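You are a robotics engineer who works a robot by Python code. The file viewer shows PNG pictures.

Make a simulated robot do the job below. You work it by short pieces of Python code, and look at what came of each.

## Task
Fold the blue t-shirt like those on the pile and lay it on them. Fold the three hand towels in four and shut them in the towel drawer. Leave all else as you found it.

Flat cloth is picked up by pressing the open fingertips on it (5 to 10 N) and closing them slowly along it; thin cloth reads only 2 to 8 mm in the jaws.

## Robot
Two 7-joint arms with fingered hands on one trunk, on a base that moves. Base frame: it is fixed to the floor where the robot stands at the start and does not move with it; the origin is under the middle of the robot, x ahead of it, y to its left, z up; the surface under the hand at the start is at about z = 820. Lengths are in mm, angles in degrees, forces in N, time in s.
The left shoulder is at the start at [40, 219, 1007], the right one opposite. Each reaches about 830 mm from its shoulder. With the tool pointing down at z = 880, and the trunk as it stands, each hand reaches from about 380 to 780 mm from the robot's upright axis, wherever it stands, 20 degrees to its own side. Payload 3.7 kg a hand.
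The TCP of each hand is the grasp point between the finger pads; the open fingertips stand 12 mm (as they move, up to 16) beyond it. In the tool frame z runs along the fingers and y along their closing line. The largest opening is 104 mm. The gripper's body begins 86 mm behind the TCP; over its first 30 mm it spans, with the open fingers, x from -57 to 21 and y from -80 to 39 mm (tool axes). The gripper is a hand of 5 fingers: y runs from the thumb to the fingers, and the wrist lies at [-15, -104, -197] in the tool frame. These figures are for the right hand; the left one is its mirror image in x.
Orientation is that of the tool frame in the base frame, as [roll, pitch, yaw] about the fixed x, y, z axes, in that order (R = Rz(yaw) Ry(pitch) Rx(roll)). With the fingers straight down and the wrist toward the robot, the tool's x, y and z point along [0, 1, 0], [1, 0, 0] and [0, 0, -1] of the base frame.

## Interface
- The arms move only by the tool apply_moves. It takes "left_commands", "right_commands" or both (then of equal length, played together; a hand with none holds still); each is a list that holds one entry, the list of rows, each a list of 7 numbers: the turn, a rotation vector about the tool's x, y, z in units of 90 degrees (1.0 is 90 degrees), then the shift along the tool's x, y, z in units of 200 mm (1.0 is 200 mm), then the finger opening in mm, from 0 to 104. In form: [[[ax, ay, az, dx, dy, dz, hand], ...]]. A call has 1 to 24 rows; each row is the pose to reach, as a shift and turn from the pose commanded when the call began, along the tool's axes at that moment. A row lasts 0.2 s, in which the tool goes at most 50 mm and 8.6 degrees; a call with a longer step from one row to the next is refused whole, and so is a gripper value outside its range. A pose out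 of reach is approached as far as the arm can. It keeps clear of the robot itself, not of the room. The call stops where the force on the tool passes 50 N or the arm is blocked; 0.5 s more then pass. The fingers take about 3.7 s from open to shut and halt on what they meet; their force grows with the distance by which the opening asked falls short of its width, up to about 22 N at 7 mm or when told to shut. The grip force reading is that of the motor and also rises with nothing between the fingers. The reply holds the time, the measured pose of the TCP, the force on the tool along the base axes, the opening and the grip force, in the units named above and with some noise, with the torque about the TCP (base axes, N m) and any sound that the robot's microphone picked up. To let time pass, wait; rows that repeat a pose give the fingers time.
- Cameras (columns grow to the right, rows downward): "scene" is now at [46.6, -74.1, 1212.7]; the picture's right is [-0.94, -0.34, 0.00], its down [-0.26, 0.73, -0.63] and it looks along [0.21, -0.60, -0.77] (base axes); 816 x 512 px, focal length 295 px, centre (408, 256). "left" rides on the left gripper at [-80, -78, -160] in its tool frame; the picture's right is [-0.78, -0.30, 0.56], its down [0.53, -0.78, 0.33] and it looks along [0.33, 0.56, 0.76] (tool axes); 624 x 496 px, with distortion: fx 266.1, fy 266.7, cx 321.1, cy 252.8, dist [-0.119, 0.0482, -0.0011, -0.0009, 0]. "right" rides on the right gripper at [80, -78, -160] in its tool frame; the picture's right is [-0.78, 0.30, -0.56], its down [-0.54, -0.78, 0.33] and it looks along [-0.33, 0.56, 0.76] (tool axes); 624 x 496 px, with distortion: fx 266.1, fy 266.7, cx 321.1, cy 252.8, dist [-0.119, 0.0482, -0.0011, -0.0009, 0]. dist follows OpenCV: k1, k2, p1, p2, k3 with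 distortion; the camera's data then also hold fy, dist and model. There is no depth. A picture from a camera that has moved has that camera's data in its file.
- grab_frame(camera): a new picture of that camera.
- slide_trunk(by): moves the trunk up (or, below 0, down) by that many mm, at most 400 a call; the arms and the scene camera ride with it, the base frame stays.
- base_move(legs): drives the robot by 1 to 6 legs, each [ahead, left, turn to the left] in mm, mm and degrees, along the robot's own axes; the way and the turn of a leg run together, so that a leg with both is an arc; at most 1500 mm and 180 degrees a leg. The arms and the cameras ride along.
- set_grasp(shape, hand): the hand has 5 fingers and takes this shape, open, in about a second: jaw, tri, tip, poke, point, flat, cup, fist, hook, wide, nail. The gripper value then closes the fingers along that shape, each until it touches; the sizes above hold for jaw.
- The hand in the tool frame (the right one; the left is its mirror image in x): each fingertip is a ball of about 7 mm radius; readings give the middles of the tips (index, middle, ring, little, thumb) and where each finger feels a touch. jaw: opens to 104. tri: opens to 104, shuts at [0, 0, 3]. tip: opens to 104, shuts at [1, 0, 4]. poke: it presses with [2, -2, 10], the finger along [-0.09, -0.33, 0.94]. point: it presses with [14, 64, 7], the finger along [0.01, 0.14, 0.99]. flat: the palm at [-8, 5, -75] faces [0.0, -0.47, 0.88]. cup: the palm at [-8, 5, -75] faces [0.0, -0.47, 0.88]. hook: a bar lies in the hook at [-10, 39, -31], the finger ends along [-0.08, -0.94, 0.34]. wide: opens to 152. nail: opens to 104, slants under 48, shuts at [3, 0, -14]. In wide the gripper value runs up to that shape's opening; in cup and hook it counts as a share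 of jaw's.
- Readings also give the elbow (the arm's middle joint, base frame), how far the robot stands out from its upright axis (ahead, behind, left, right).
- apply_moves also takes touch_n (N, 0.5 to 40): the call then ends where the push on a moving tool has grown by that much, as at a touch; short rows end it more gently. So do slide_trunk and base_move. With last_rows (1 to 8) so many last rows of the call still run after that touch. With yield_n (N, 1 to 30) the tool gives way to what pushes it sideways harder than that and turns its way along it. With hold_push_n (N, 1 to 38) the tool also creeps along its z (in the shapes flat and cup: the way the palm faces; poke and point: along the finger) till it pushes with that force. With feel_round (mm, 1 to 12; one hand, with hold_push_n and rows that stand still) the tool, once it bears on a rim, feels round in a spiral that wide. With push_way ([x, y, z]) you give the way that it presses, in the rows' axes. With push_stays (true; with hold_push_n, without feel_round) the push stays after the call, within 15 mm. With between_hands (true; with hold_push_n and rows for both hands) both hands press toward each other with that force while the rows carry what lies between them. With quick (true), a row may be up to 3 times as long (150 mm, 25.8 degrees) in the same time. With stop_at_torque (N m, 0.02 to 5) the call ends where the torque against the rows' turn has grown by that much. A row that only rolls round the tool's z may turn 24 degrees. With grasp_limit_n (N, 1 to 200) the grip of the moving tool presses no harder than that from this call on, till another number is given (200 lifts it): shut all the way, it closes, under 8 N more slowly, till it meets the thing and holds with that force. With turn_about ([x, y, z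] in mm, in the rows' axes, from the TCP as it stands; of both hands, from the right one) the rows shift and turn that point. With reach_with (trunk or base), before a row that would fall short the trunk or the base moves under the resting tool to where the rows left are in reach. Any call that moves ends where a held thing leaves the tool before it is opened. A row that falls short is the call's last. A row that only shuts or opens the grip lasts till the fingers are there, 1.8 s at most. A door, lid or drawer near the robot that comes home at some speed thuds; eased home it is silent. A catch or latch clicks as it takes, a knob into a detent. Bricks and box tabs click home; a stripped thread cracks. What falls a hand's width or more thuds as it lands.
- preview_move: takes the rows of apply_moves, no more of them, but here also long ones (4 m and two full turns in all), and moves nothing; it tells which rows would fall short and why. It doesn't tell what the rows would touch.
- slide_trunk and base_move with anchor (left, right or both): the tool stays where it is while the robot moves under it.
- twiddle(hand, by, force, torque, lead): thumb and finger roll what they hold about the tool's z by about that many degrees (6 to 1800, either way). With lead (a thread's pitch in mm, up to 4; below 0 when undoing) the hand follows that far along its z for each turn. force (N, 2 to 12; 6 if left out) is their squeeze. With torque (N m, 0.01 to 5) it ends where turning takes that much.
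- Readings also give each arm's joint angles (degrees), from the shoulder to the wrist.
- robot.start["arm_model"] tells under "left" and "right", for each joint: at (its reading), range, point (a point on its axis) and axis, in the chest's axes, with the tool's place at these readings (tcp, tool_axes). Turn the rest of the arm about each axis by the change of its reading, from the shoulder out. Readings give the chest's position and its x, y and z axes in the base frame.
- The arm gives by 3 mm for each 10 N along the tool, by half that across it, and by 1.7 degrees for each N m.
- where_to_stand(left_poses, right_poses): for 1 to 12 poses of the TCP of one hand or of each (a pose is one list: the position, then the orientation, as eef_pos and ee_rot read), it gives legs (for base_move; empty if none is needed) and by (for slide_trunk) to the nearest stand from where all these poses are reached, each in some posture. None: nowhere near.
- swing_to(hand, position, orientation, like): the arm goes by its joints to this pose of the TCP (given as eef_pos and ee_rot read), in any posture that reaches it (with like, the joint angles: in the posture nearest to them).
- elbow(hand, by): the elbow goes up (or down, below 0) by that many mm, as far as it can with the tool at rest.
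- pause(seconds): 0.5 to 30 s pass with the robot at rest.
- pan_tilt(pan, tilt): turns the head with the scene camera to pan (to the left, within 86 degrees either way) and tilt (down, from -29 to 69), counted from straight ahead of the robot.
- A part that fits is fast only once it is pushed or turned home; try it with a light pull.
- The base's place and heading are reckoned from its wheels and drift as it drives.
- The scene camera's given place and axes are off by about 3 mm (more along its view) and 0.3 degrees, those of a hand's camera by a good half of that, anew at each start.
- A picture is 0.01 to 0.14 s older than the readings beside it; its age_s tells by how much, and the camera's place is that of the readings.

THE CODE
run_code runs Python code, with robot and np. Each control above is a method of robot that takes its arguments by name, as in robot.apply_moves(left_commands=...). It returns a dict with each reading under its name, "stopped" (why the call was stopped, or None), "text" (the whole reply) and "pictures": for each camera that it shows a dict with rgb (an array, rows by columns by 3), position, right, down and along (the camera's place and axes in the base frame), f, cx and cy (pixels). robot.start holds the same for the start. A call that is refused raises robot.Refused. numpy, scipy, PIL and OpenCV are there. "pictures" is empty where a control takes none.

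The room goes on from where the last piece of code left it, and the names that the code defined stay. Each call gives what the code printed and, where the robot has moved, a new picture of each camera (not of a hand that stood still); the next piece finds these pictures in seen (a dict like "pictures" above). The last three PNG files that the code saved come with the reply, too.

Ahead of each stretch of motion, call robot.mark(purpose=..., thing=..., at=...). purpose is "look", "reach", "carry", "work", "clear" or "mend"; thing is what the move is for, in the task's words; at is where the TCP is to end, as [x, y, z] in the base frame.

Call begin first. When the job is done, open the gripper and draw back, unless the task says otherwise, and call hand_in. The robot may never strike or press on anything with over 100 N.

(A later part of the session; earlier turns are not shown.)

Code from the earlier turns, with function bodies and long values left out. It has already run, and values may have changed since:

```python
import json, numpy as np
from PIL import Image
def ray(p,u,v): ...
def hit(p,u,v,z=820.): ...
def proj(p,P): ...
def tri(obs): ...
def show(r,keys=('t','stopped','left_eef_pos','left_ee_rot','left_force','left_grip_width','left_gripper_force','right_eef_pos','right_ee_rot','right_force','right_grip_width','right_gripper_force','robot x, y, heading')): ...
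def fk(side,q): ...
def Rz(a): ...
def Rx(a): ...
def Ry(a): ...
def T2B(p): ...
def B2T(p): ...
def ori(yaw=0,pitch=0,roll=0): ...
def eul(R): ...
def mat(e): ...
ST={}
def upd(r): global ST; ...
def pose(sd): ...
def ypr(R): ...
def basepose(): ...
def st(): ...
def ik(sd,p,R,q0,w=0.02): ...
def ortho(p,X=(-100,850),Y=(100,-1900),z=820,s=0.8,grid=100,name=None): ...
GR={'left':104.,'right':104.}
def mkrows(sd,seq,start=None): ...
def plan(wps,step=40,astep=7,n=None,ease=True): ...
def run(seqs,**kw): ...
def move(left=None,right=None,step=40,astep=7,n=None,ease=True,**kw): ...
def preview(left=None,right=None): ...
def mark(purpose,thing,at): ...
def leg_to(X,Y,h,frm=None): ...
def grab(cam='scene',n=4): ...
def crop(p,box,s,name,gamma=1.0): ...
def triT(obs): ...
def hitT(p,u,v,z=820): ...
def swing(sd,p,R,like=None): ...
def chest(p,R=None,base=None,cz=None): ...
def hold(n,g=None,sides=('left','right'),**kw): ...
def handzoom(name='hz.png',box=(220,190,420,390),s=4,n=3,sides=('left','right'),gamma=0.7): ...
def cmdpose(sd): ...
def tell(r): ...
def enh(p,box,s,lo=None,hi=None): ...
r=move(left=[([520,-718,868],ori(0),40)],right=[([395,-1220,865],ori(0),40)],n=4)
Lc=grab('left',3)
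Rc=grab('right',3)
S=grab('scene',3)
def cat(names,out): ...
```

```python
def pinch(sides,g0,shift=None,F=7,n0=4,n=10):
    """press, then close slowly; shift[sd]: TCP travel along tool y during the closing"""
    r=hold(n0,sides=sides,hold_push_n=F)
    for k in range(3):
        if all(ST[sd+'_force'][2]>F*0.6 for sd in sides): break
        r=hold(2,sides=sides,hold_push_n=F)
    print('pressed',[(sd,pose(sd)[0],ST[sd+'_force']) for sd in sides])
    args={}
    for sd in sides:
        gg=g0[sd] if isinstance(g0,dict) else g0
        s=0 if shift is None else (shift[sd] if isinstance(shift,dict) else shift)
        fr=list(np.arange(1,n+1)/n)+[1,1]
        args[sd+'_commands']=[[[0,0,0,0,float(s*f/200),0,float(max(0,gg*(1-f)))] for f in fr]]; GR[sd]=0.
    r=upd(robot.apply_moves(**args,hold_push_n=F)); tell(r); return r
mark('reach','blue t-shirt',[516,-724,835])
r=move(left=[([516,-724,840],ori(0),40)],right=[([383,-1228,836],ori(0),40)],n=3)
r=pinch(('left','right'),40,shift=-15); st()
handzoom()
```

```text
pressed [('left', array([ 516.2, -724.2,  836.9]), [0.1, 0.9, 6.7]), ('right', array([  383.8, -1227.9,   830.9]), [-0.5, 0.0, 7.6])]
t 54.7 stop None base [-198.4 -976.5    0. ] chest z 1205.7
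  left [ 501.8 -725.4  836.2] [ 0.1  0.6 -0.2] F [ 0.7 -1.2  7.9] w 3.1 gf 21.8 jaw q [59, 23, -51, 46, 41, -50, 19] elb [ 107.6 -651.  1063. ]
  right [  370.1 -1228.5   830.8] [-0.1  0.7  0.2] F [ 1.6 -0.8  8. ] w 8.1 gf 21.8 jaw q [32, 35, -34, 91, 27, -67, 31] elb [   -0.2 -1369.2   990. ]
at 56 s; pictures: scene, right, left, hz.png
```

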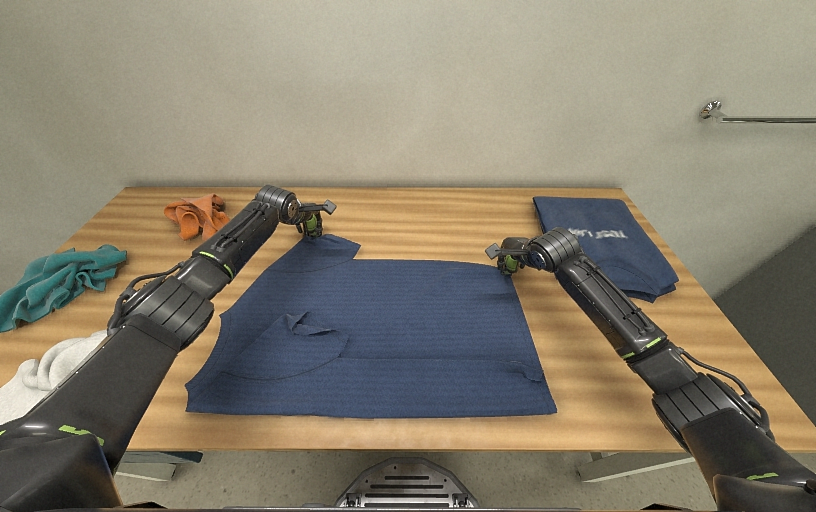

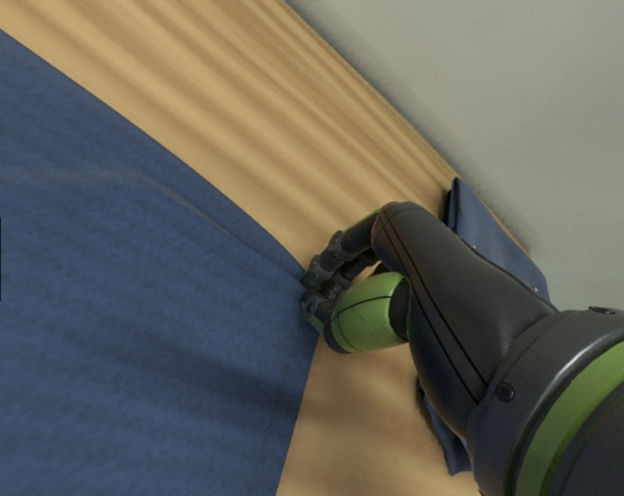

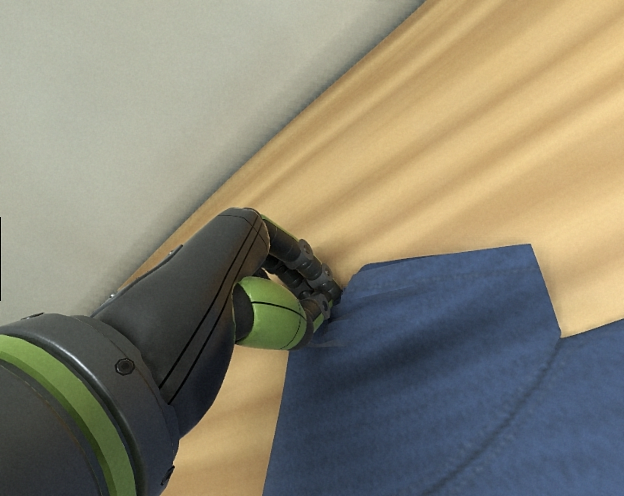

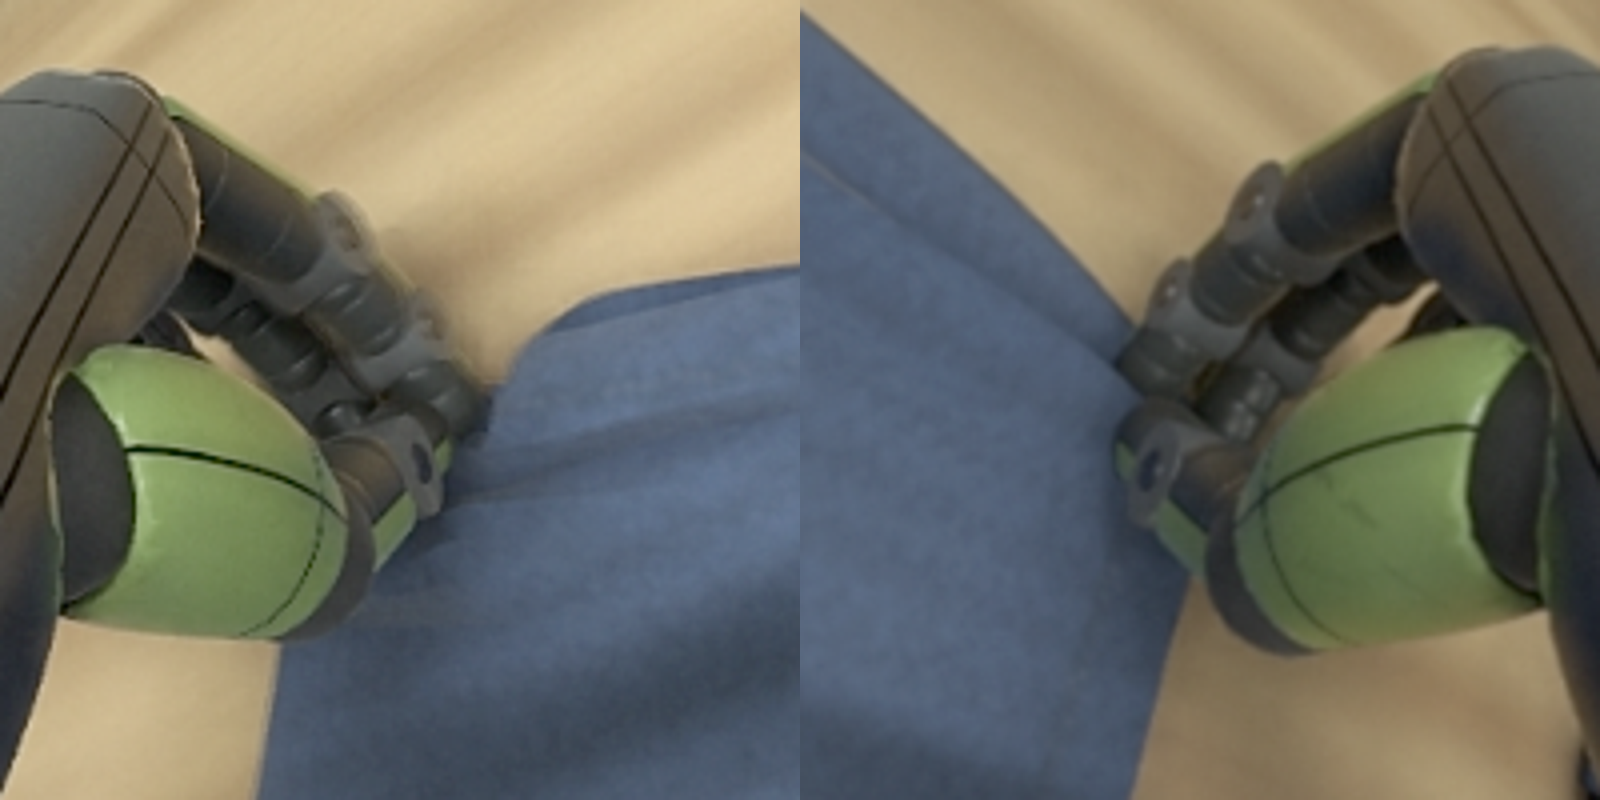

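```python
mark('work','blue t-shirt',[160,-724,850])
r=move(left=[([497,-725,866],ori(0,4),0)],right=[([367,-1229,850],ori(0,4),0)],n=4); st()
handzoom()
S=grab('scene',3);ortho(S,X=(-100,750),Y=(-400,-1400),s=1.2,name='o.png');
```

```text
>> stopped in row 4 (left hand): the held thing left the tool; the commanded pose is now the measured one
STOPPED stopped in row 4 (left hand): the held thing left the tool; the commanded pose is now the measured one
t 57.3 stop stopped in row 4 (left hand): the held thing left the tool; the commanded pose is now the measured one base [-198.4 -976.5    0. ] chest z 1205.8
  left [ 495.5 -723.2  862.1] [-0.3  3.2  0.2] F [-0.4 -0.1 -0.1] w 0.0 gf 5.1 jaw q [57, 27, -51, 57, 38, -54, 24] elb [  95.5 -626.8 1060. ]
  right [  365.8 -1228.2   846.7] [ 0.   3.3 -0.2] F [ 0.   0.2 -0.1] w 7.4 gf 22.0 jaw q [31, 37, -33, 96, 26, -68, 33] elb [   -8.4 -1377.6   991.1]
at 59 s; pictures: scene, right, left, hz.png, o.png
```

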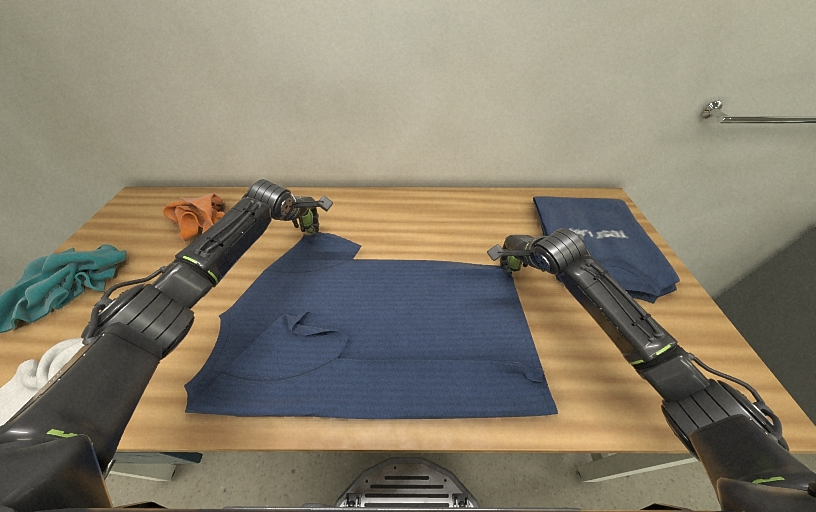

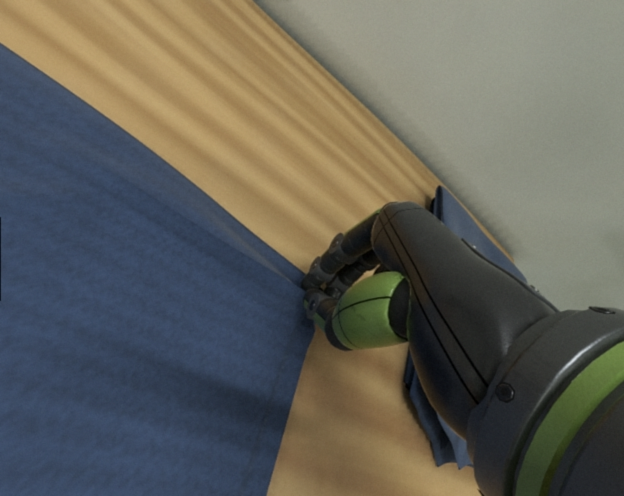

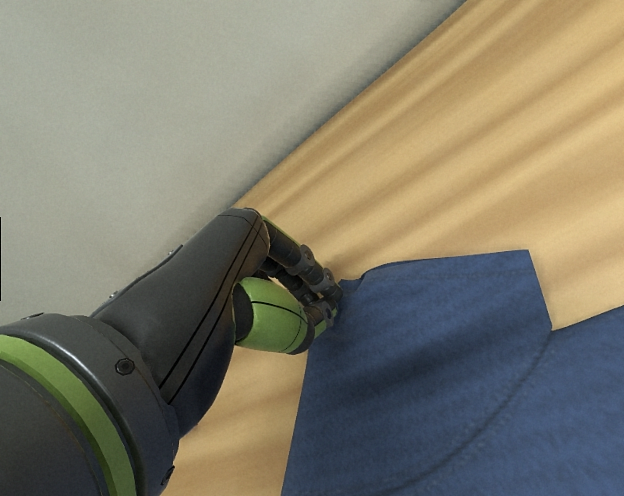

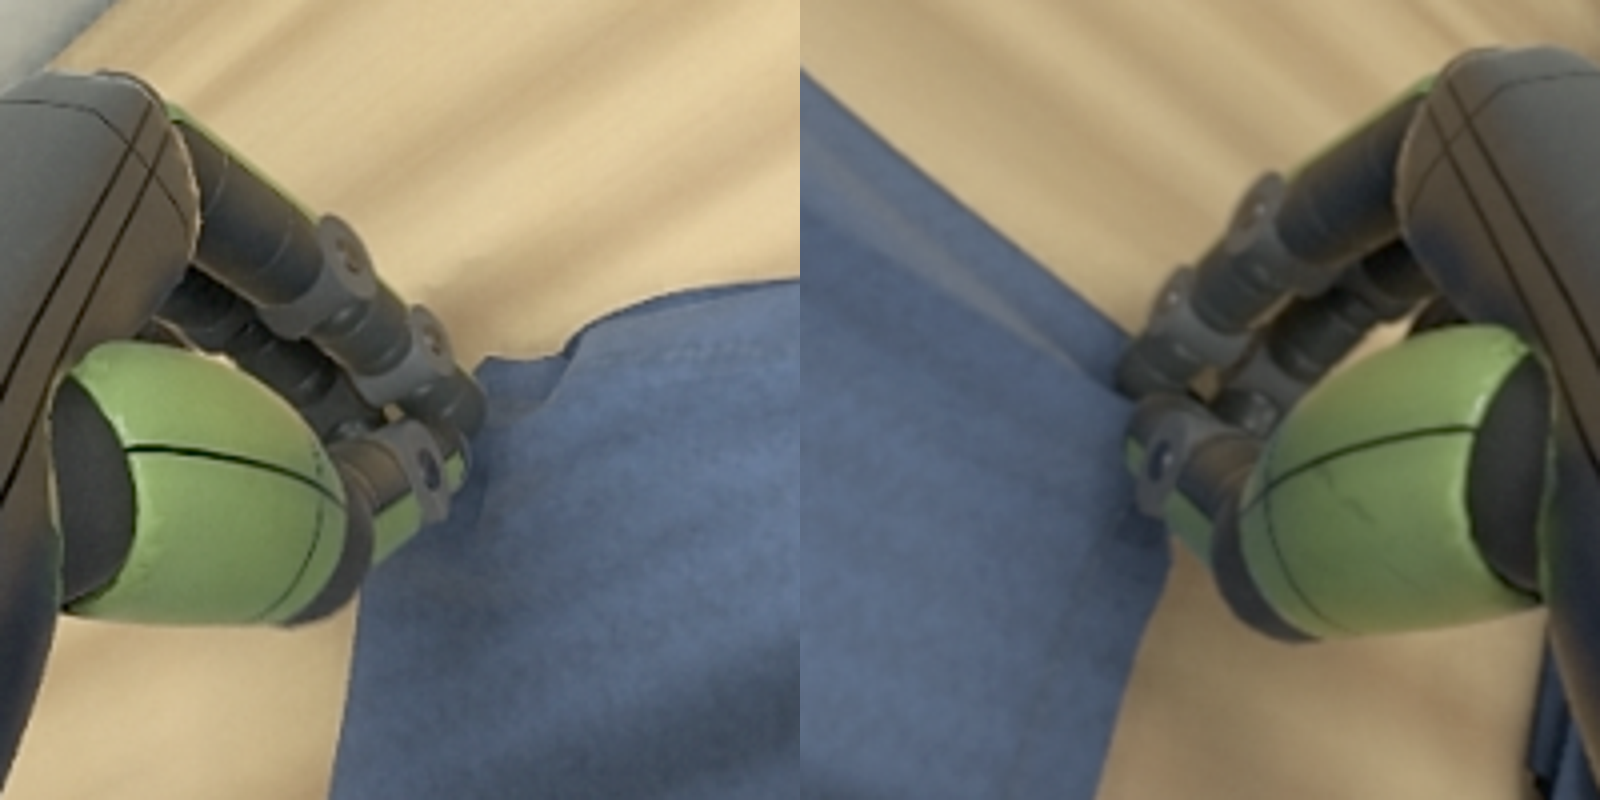

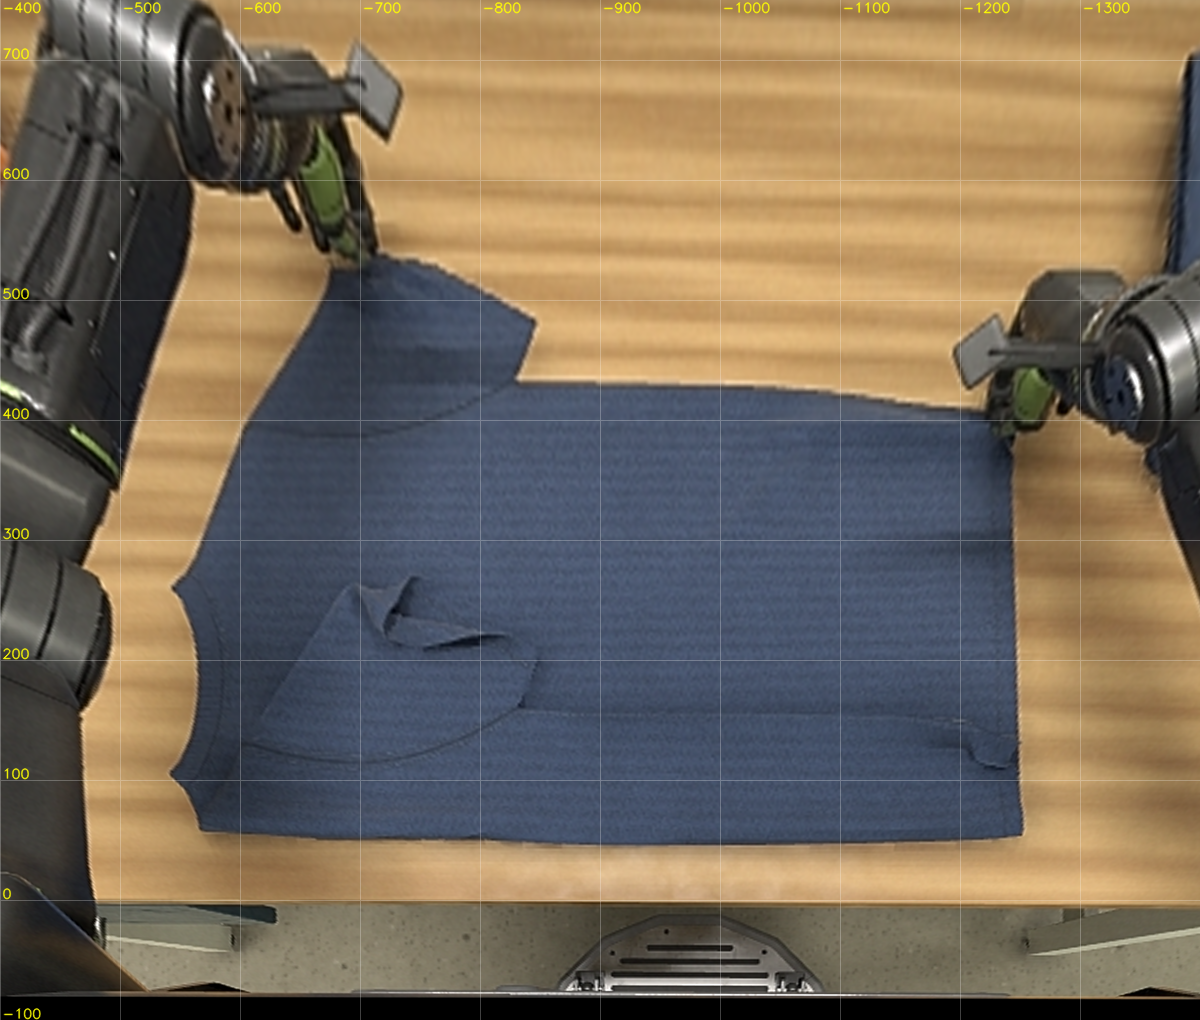

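```python
mark('mend','blue t-shirt',[478,-728,835])
r=move(left=[([480,-728,860],ori(0),56)],n=8); st()
Lc=grab('left',3)
ortho(Lc,X=(350,600),Y=(-600,-900),z=824,s=3,grid=50,name='a.png')
print(ST['left_fingertips'],ST['right_fingertips'])
```

```text
t 61.6 stop None base [-198.4 -976.5    0. ] chest z 1205.8
  left [ 480.4 -727.8  860.7] [ 0.1  0.2 -0.2] F [-0.   0.1 -0.3] w 54.2 gf 0.1 jaw q [57, 28, -51, 60, 40, -58, 25] elb [  92.5 -622.9 1059.1]
  right [  365.6 -1228.4   846.7] [ 0.   3.3 -0.2] F [0.  0.2 0. ] w 3.4 gf 21.9 jaw q [31, 37, -33, 96, 26, -68, 33] elb [   -9.5 -1378.    990.8]
[[-7.4, 35.4, 4.4], [10.9, 35.0, 3.5], [27.8, 34.1, 0.3], [42.8, 37.0, -12.0], [0.4, -35.5, 3.3]] [[6.3, 13.3, 5.9], [-10.5, 5.1, 2.2], [-26.3, 3.2, -0.1], [-41.6, 6.3, -12.3], [1.9, 1.3, -0.7]]
at 62 s; pictures: scene, left, a.png
```

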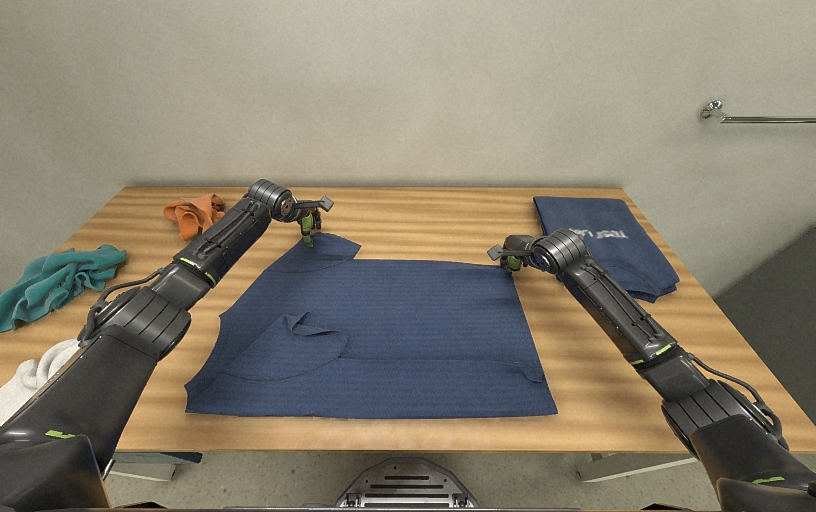

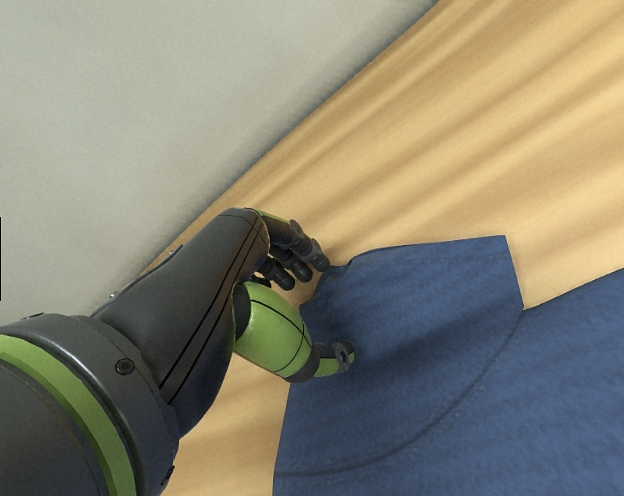

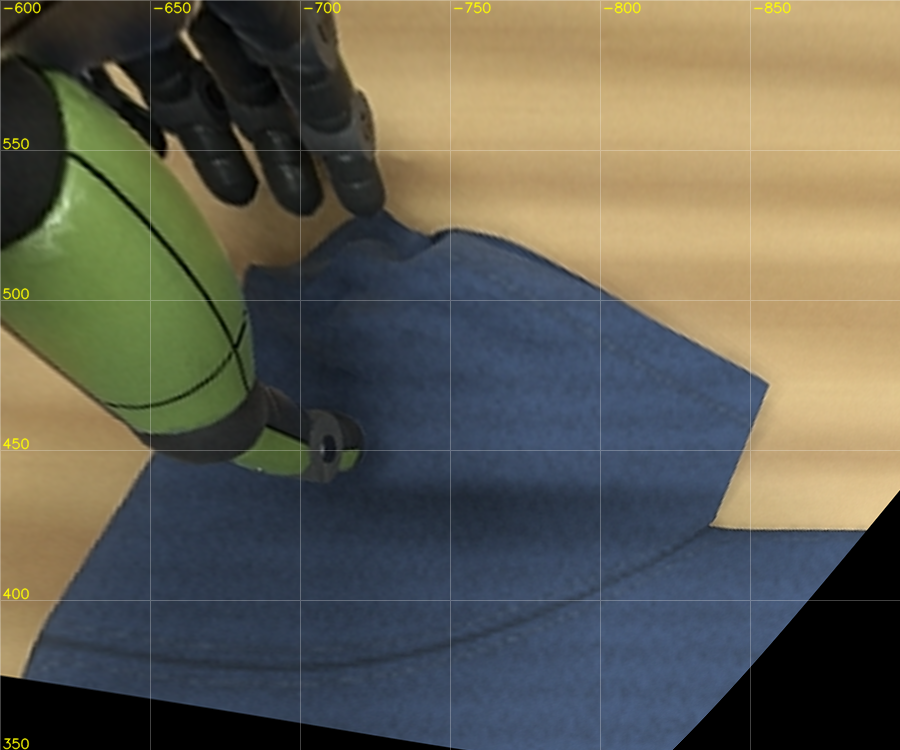

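```python
r=move(left=[([481,-724,842],ori(0),56)],n=2)
r=pinch(('left',),56,shift=0,n=13,n0=3); st()
print(ST['left_fingertips'],ST['right_fingertips'])
handzoom()
```

```text
pressed [('left', array([ 481.4, -725.4,  836.6]), [-0.7, 0.9, 6.4])]
t 71.8 stop None base [-198.4 -976.5    0. ] chest z 1205.8
  left [ 481.5 -724.6  836.2] [0.1 0.2 0.1] F [-1.2  0.7  8.1] w 8.4 gf 21.7 jaw q [56, 26, -51, 56, 39, -54, 24] elb [  91.9 -630.6 1051.9]
  right [  365.2 -1228.6   847.1] [ 0.   3.3 -0.2] F [-0.1 -0.2 -0.1] w 3.4 gf 22.7 jaw q [31, 37, -33, 96, 26, -68, 32] elb [   -8.6 -1377.5   991.1]
[[-6.6, 10.8, 3.8], [10.9, 11.6, 3.3], [27.2, 8.2, -0.5], [43.3, 9.9, -11.2], [-2.3, -4.3, -0.7]] [[6.3, 13.3, 5.9], [-10.5, 5.1, 2.2], [-26.3, 3.2, -0.1], [-41.6, 6.3, -12.3], [1.9, 1.3, -0.7]]
at 72 s; pictures: scene, left, hz.png
```

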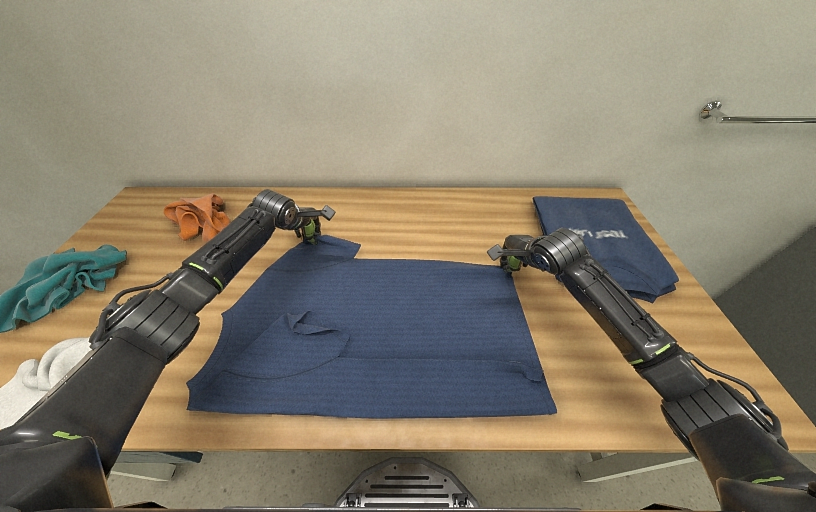

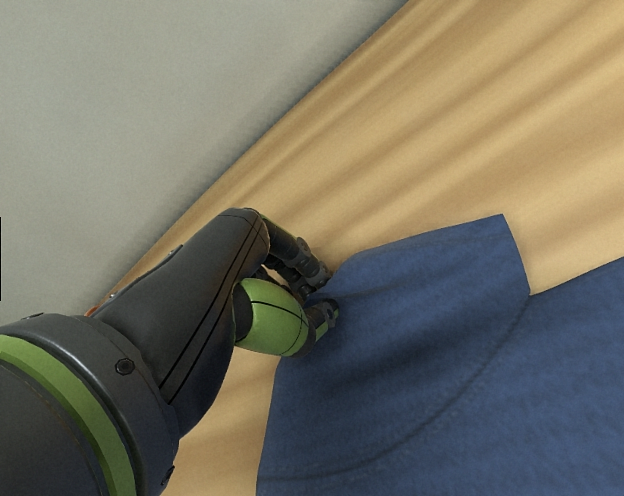

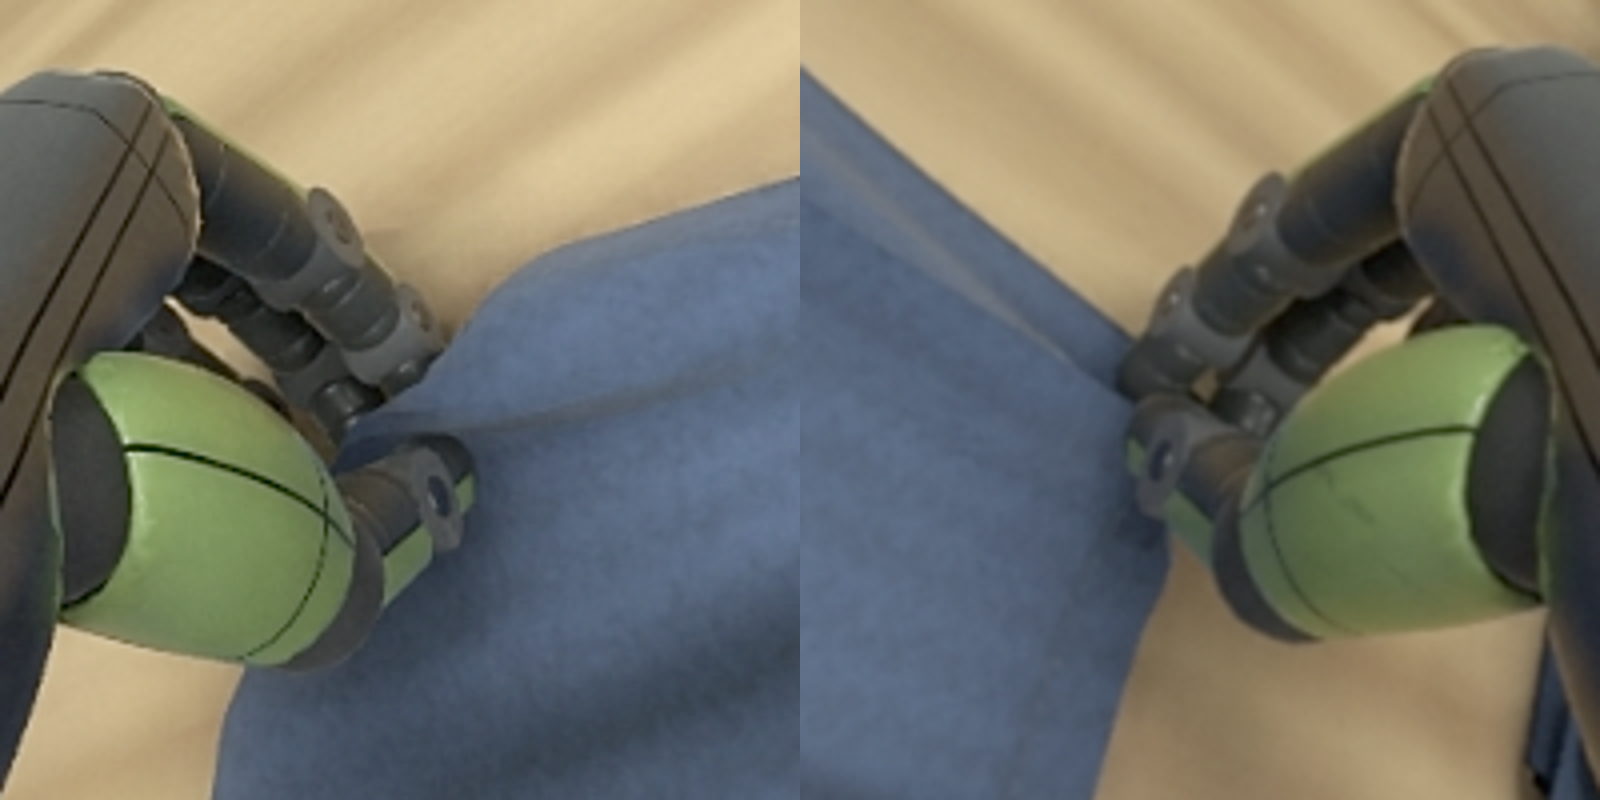

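```python
S=grab('scene',3);ortho(S,X=(-100,750),Y=(-400,-1400),s=1.2,name='o.png');
mark('work','blue t-shirt',[170,-724,850])
Lw=[([470,-724,885],ori(0,6),0),([425,-724,945],ori(0,14),0),([340,-724,975],ori(0,24),0)]
Rw=[([360,-1228,858],ori(0,9),0),([347,-1228,870],ori(0,16),0),([326,-1228,876],ori(0,24),0)]
r=move(left=Lw,right=Rw,step=25); st()
handzoom()
```

```text
t 74.8 stop None base [-198.4 -976.5    0. ] chest z 1205.7
  left [ 339.3 -723.8  972.8] [-0.5 23.4  0.3] F [-0.3 -0.1 -0.3] w 6.5 gf 22.2 jaw q [34, 56, -40, 121, 18, -63, 55] elb [ -38.3 -502.  1058.1]
  right [  327.  -1227.7   875.7] [ 0.2 24.  -0.1] F [ 0.   0.  -0.3] w 0.9 gf 22.4 jaw q [11, 42, -26, 115, 3, -53, 46] elb [  -93.3 -1400.9   972. ]
at 75 s; pictures: scene, right, left, o.png, hz.png
```

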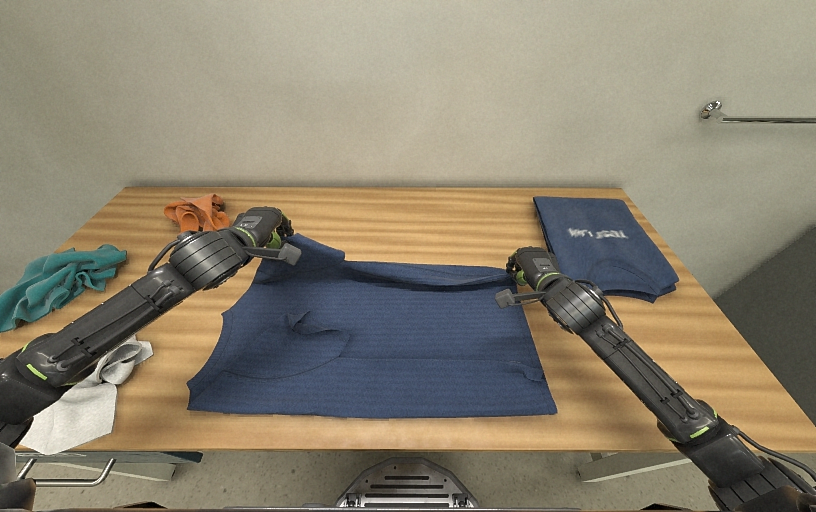

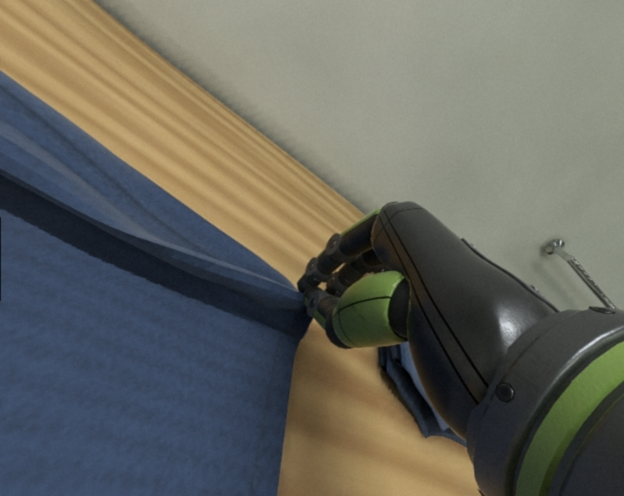

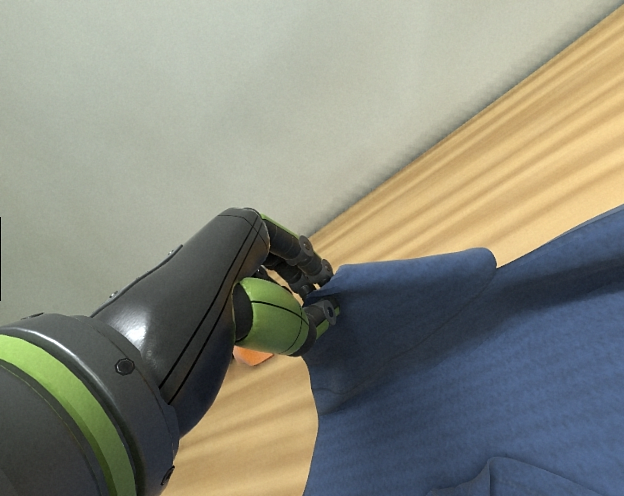

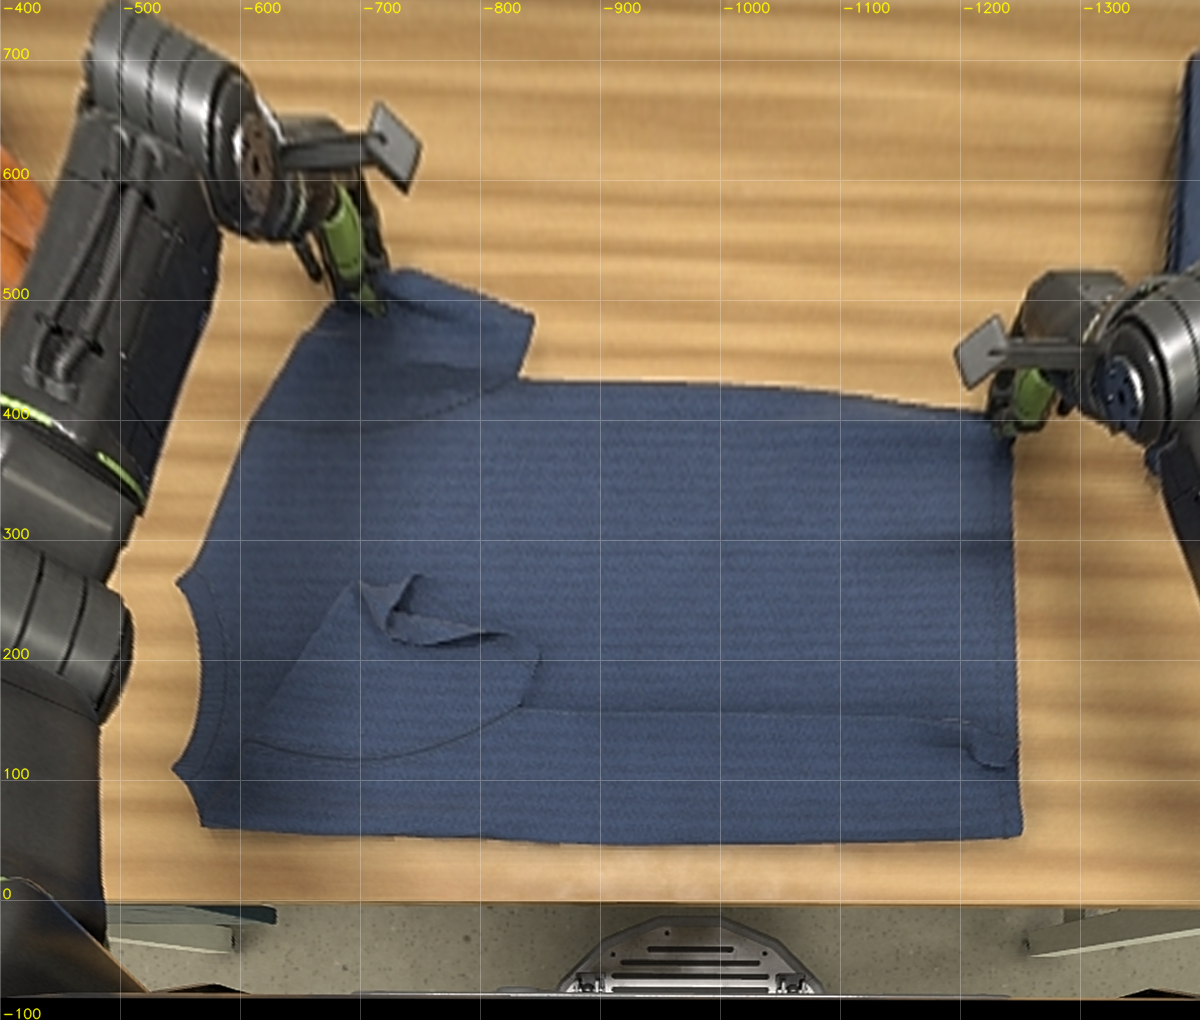

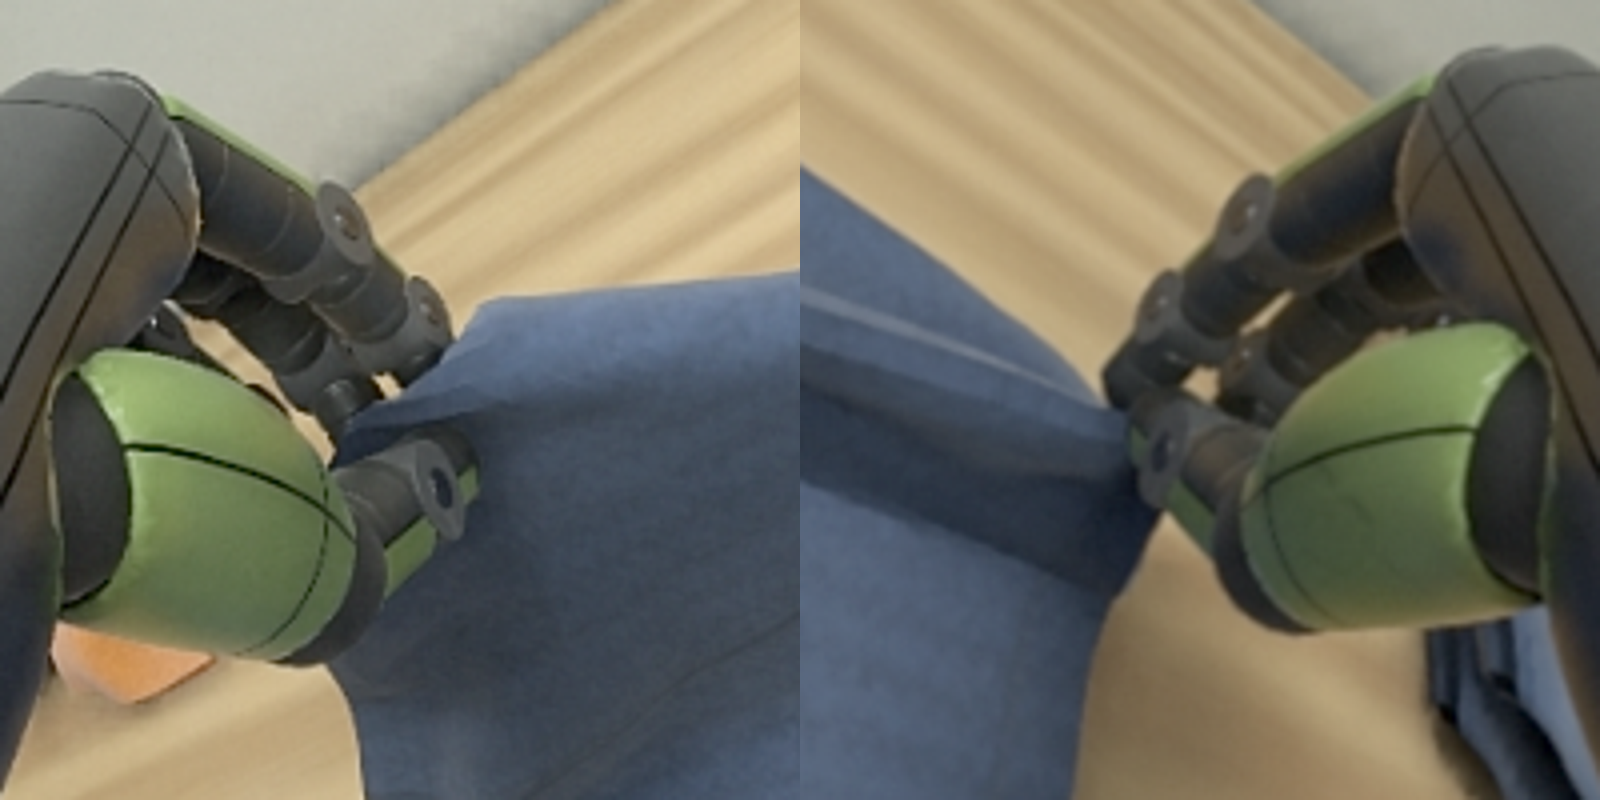

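```python
Lw=[([260,-722,945],ori(0,31),0),([205,-722,895],ori(0,36),0),([190,-722,862],ori(0,38),0)]
Rw=[([306,-1230,870],ori(0,31),0),([290,-1230,858],ori(0,36),0),([283,-1230,848],ori(0,38),0)]
sq=plan({'left':Lw,'right':Rw},step=25)
r=robot.preview_move(left_commands=[mkrows('left',sq['left'])],right_commands=[mkrows('right',sq['right'])]); print(r['text'][:300])
if r['text'].startswith('every row'):
    r=run(sq); st()
    S=grab('scene',3);ortho(S,X=(-100,550),Y=(-400,-1400),s=1.4,name='o.png');
```

```text
every row is in reach
left fingertips at the last pose, as now bent (base frame): [[200.0, -983.0, 865.0], [208.0, -965.0, 866.0], [209.0, -947.0, 865.0], [210.0, -931.0, 875.0], [191.0, -972.0, 859.0]]
right fingertips at the last pose, as now bent (base frame): [[80.0, -1466.0, 850.0], [67.0, -148
t 78.2 stop None base [-198.4 -976.5    0. ] chest z 1205.9
  left [ 191.5 -722.3  861.3] [ 0.6 38.3 -0.4] F [-0.4 -0.2 -0.1] w 5.6 gf 21.7 jaw q [-14, 61, -39, 130, -51, -54, 98] elb [-179.9 -485.4 1045.2]
  right [  283.5 -1229.    848.2] [-0.4 37.9  0.3] F [ 0.2 -0.1 -0.3] w 0.9 gf 22.4 jaw q [-11, 34, -16, 116, -26, -32, 58] elb [ -186.3 -1368.6   940.9]
at 78 s; pictures: scene, right, left, o.png
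```

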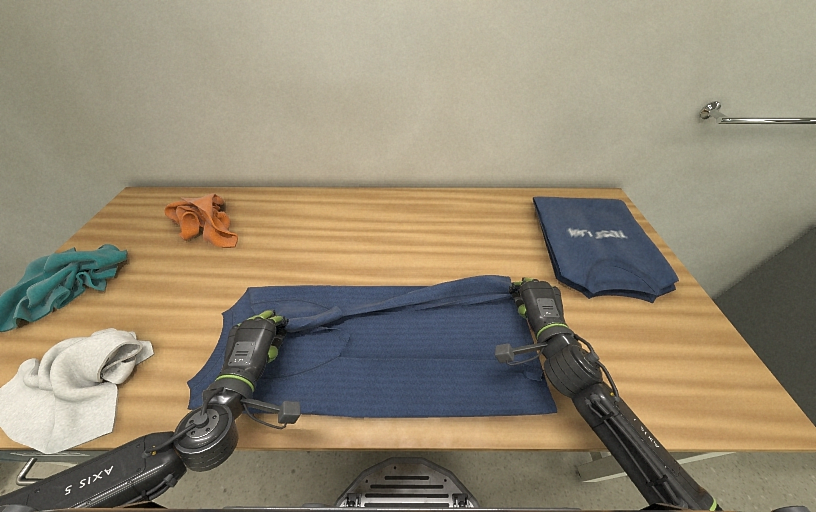

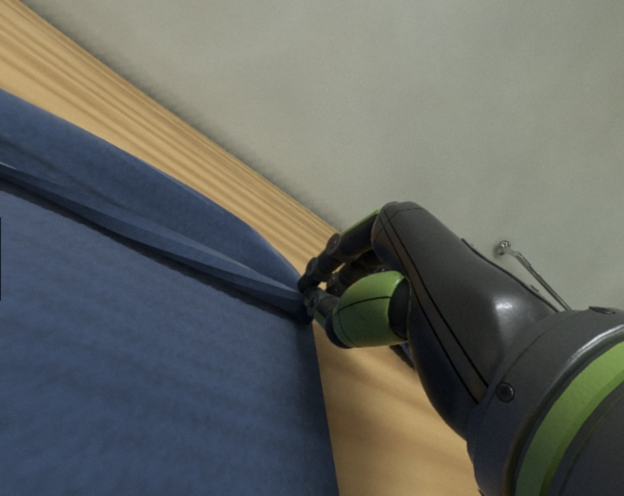

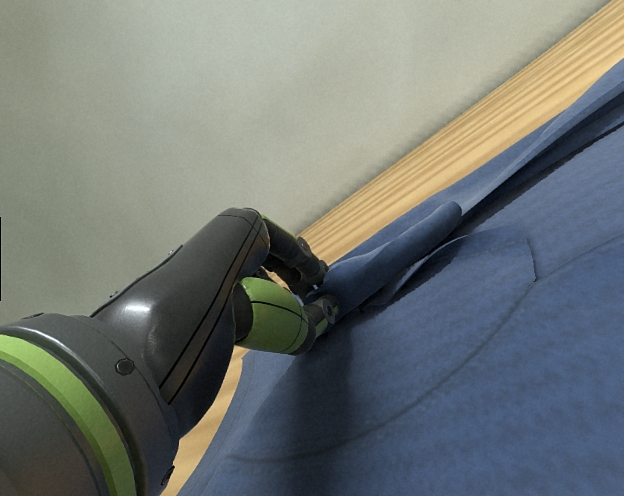

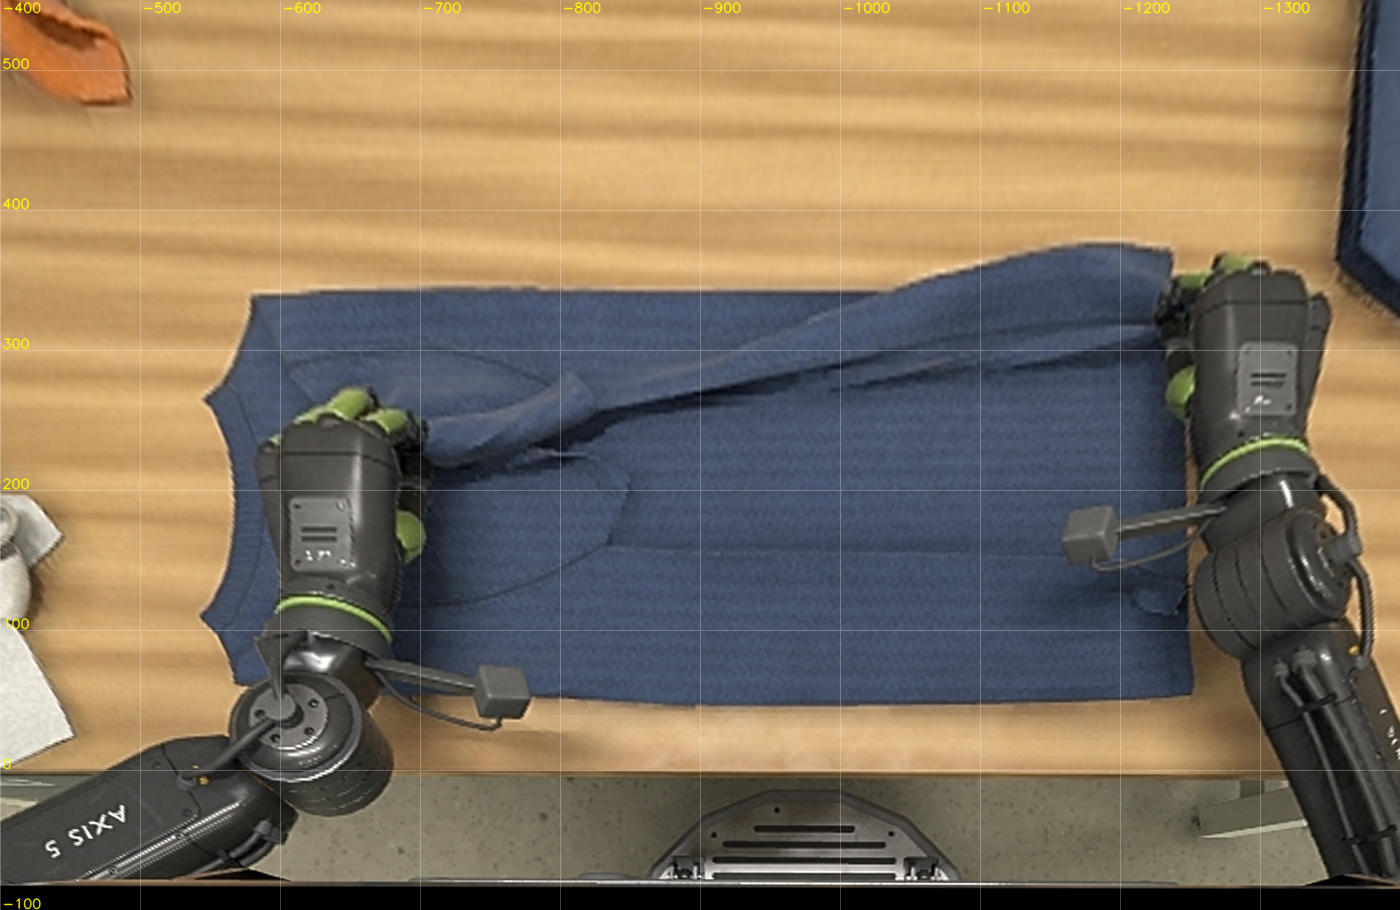

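```python
Lc=grab('left',5);Rc=grab('right',5);S=grab('scene',6)
Image.fromarray(enh(Rc,(0,80,380,380),4)).save('a.png')
Image.fromarray(enh(S,(260,260,560,360),5.4)).save('b.png')
Image.fromarray(enh(Lc,(280,50,624,360),4)).save('c.png')
print(ST['left_fingertips'],ST['right_fingertips'])
```

```text
[[-6.4, 13.4, 4.2], [10.7, 9.6, 3.4], [28.1, 5.4, -0.7], [42.8, 6.7, -11.6], [-2.0, -1.3, 0.0]] [[9.2, 10.0, 5.5], [-11.3, 4.8, 3.0], [-26.3, 4.0, 0.7], [-42.4, 4.8, -12.2], [1.4, 3.0, -1.1]]
at 78 s; pictures: a.png, b.png, c.png
```

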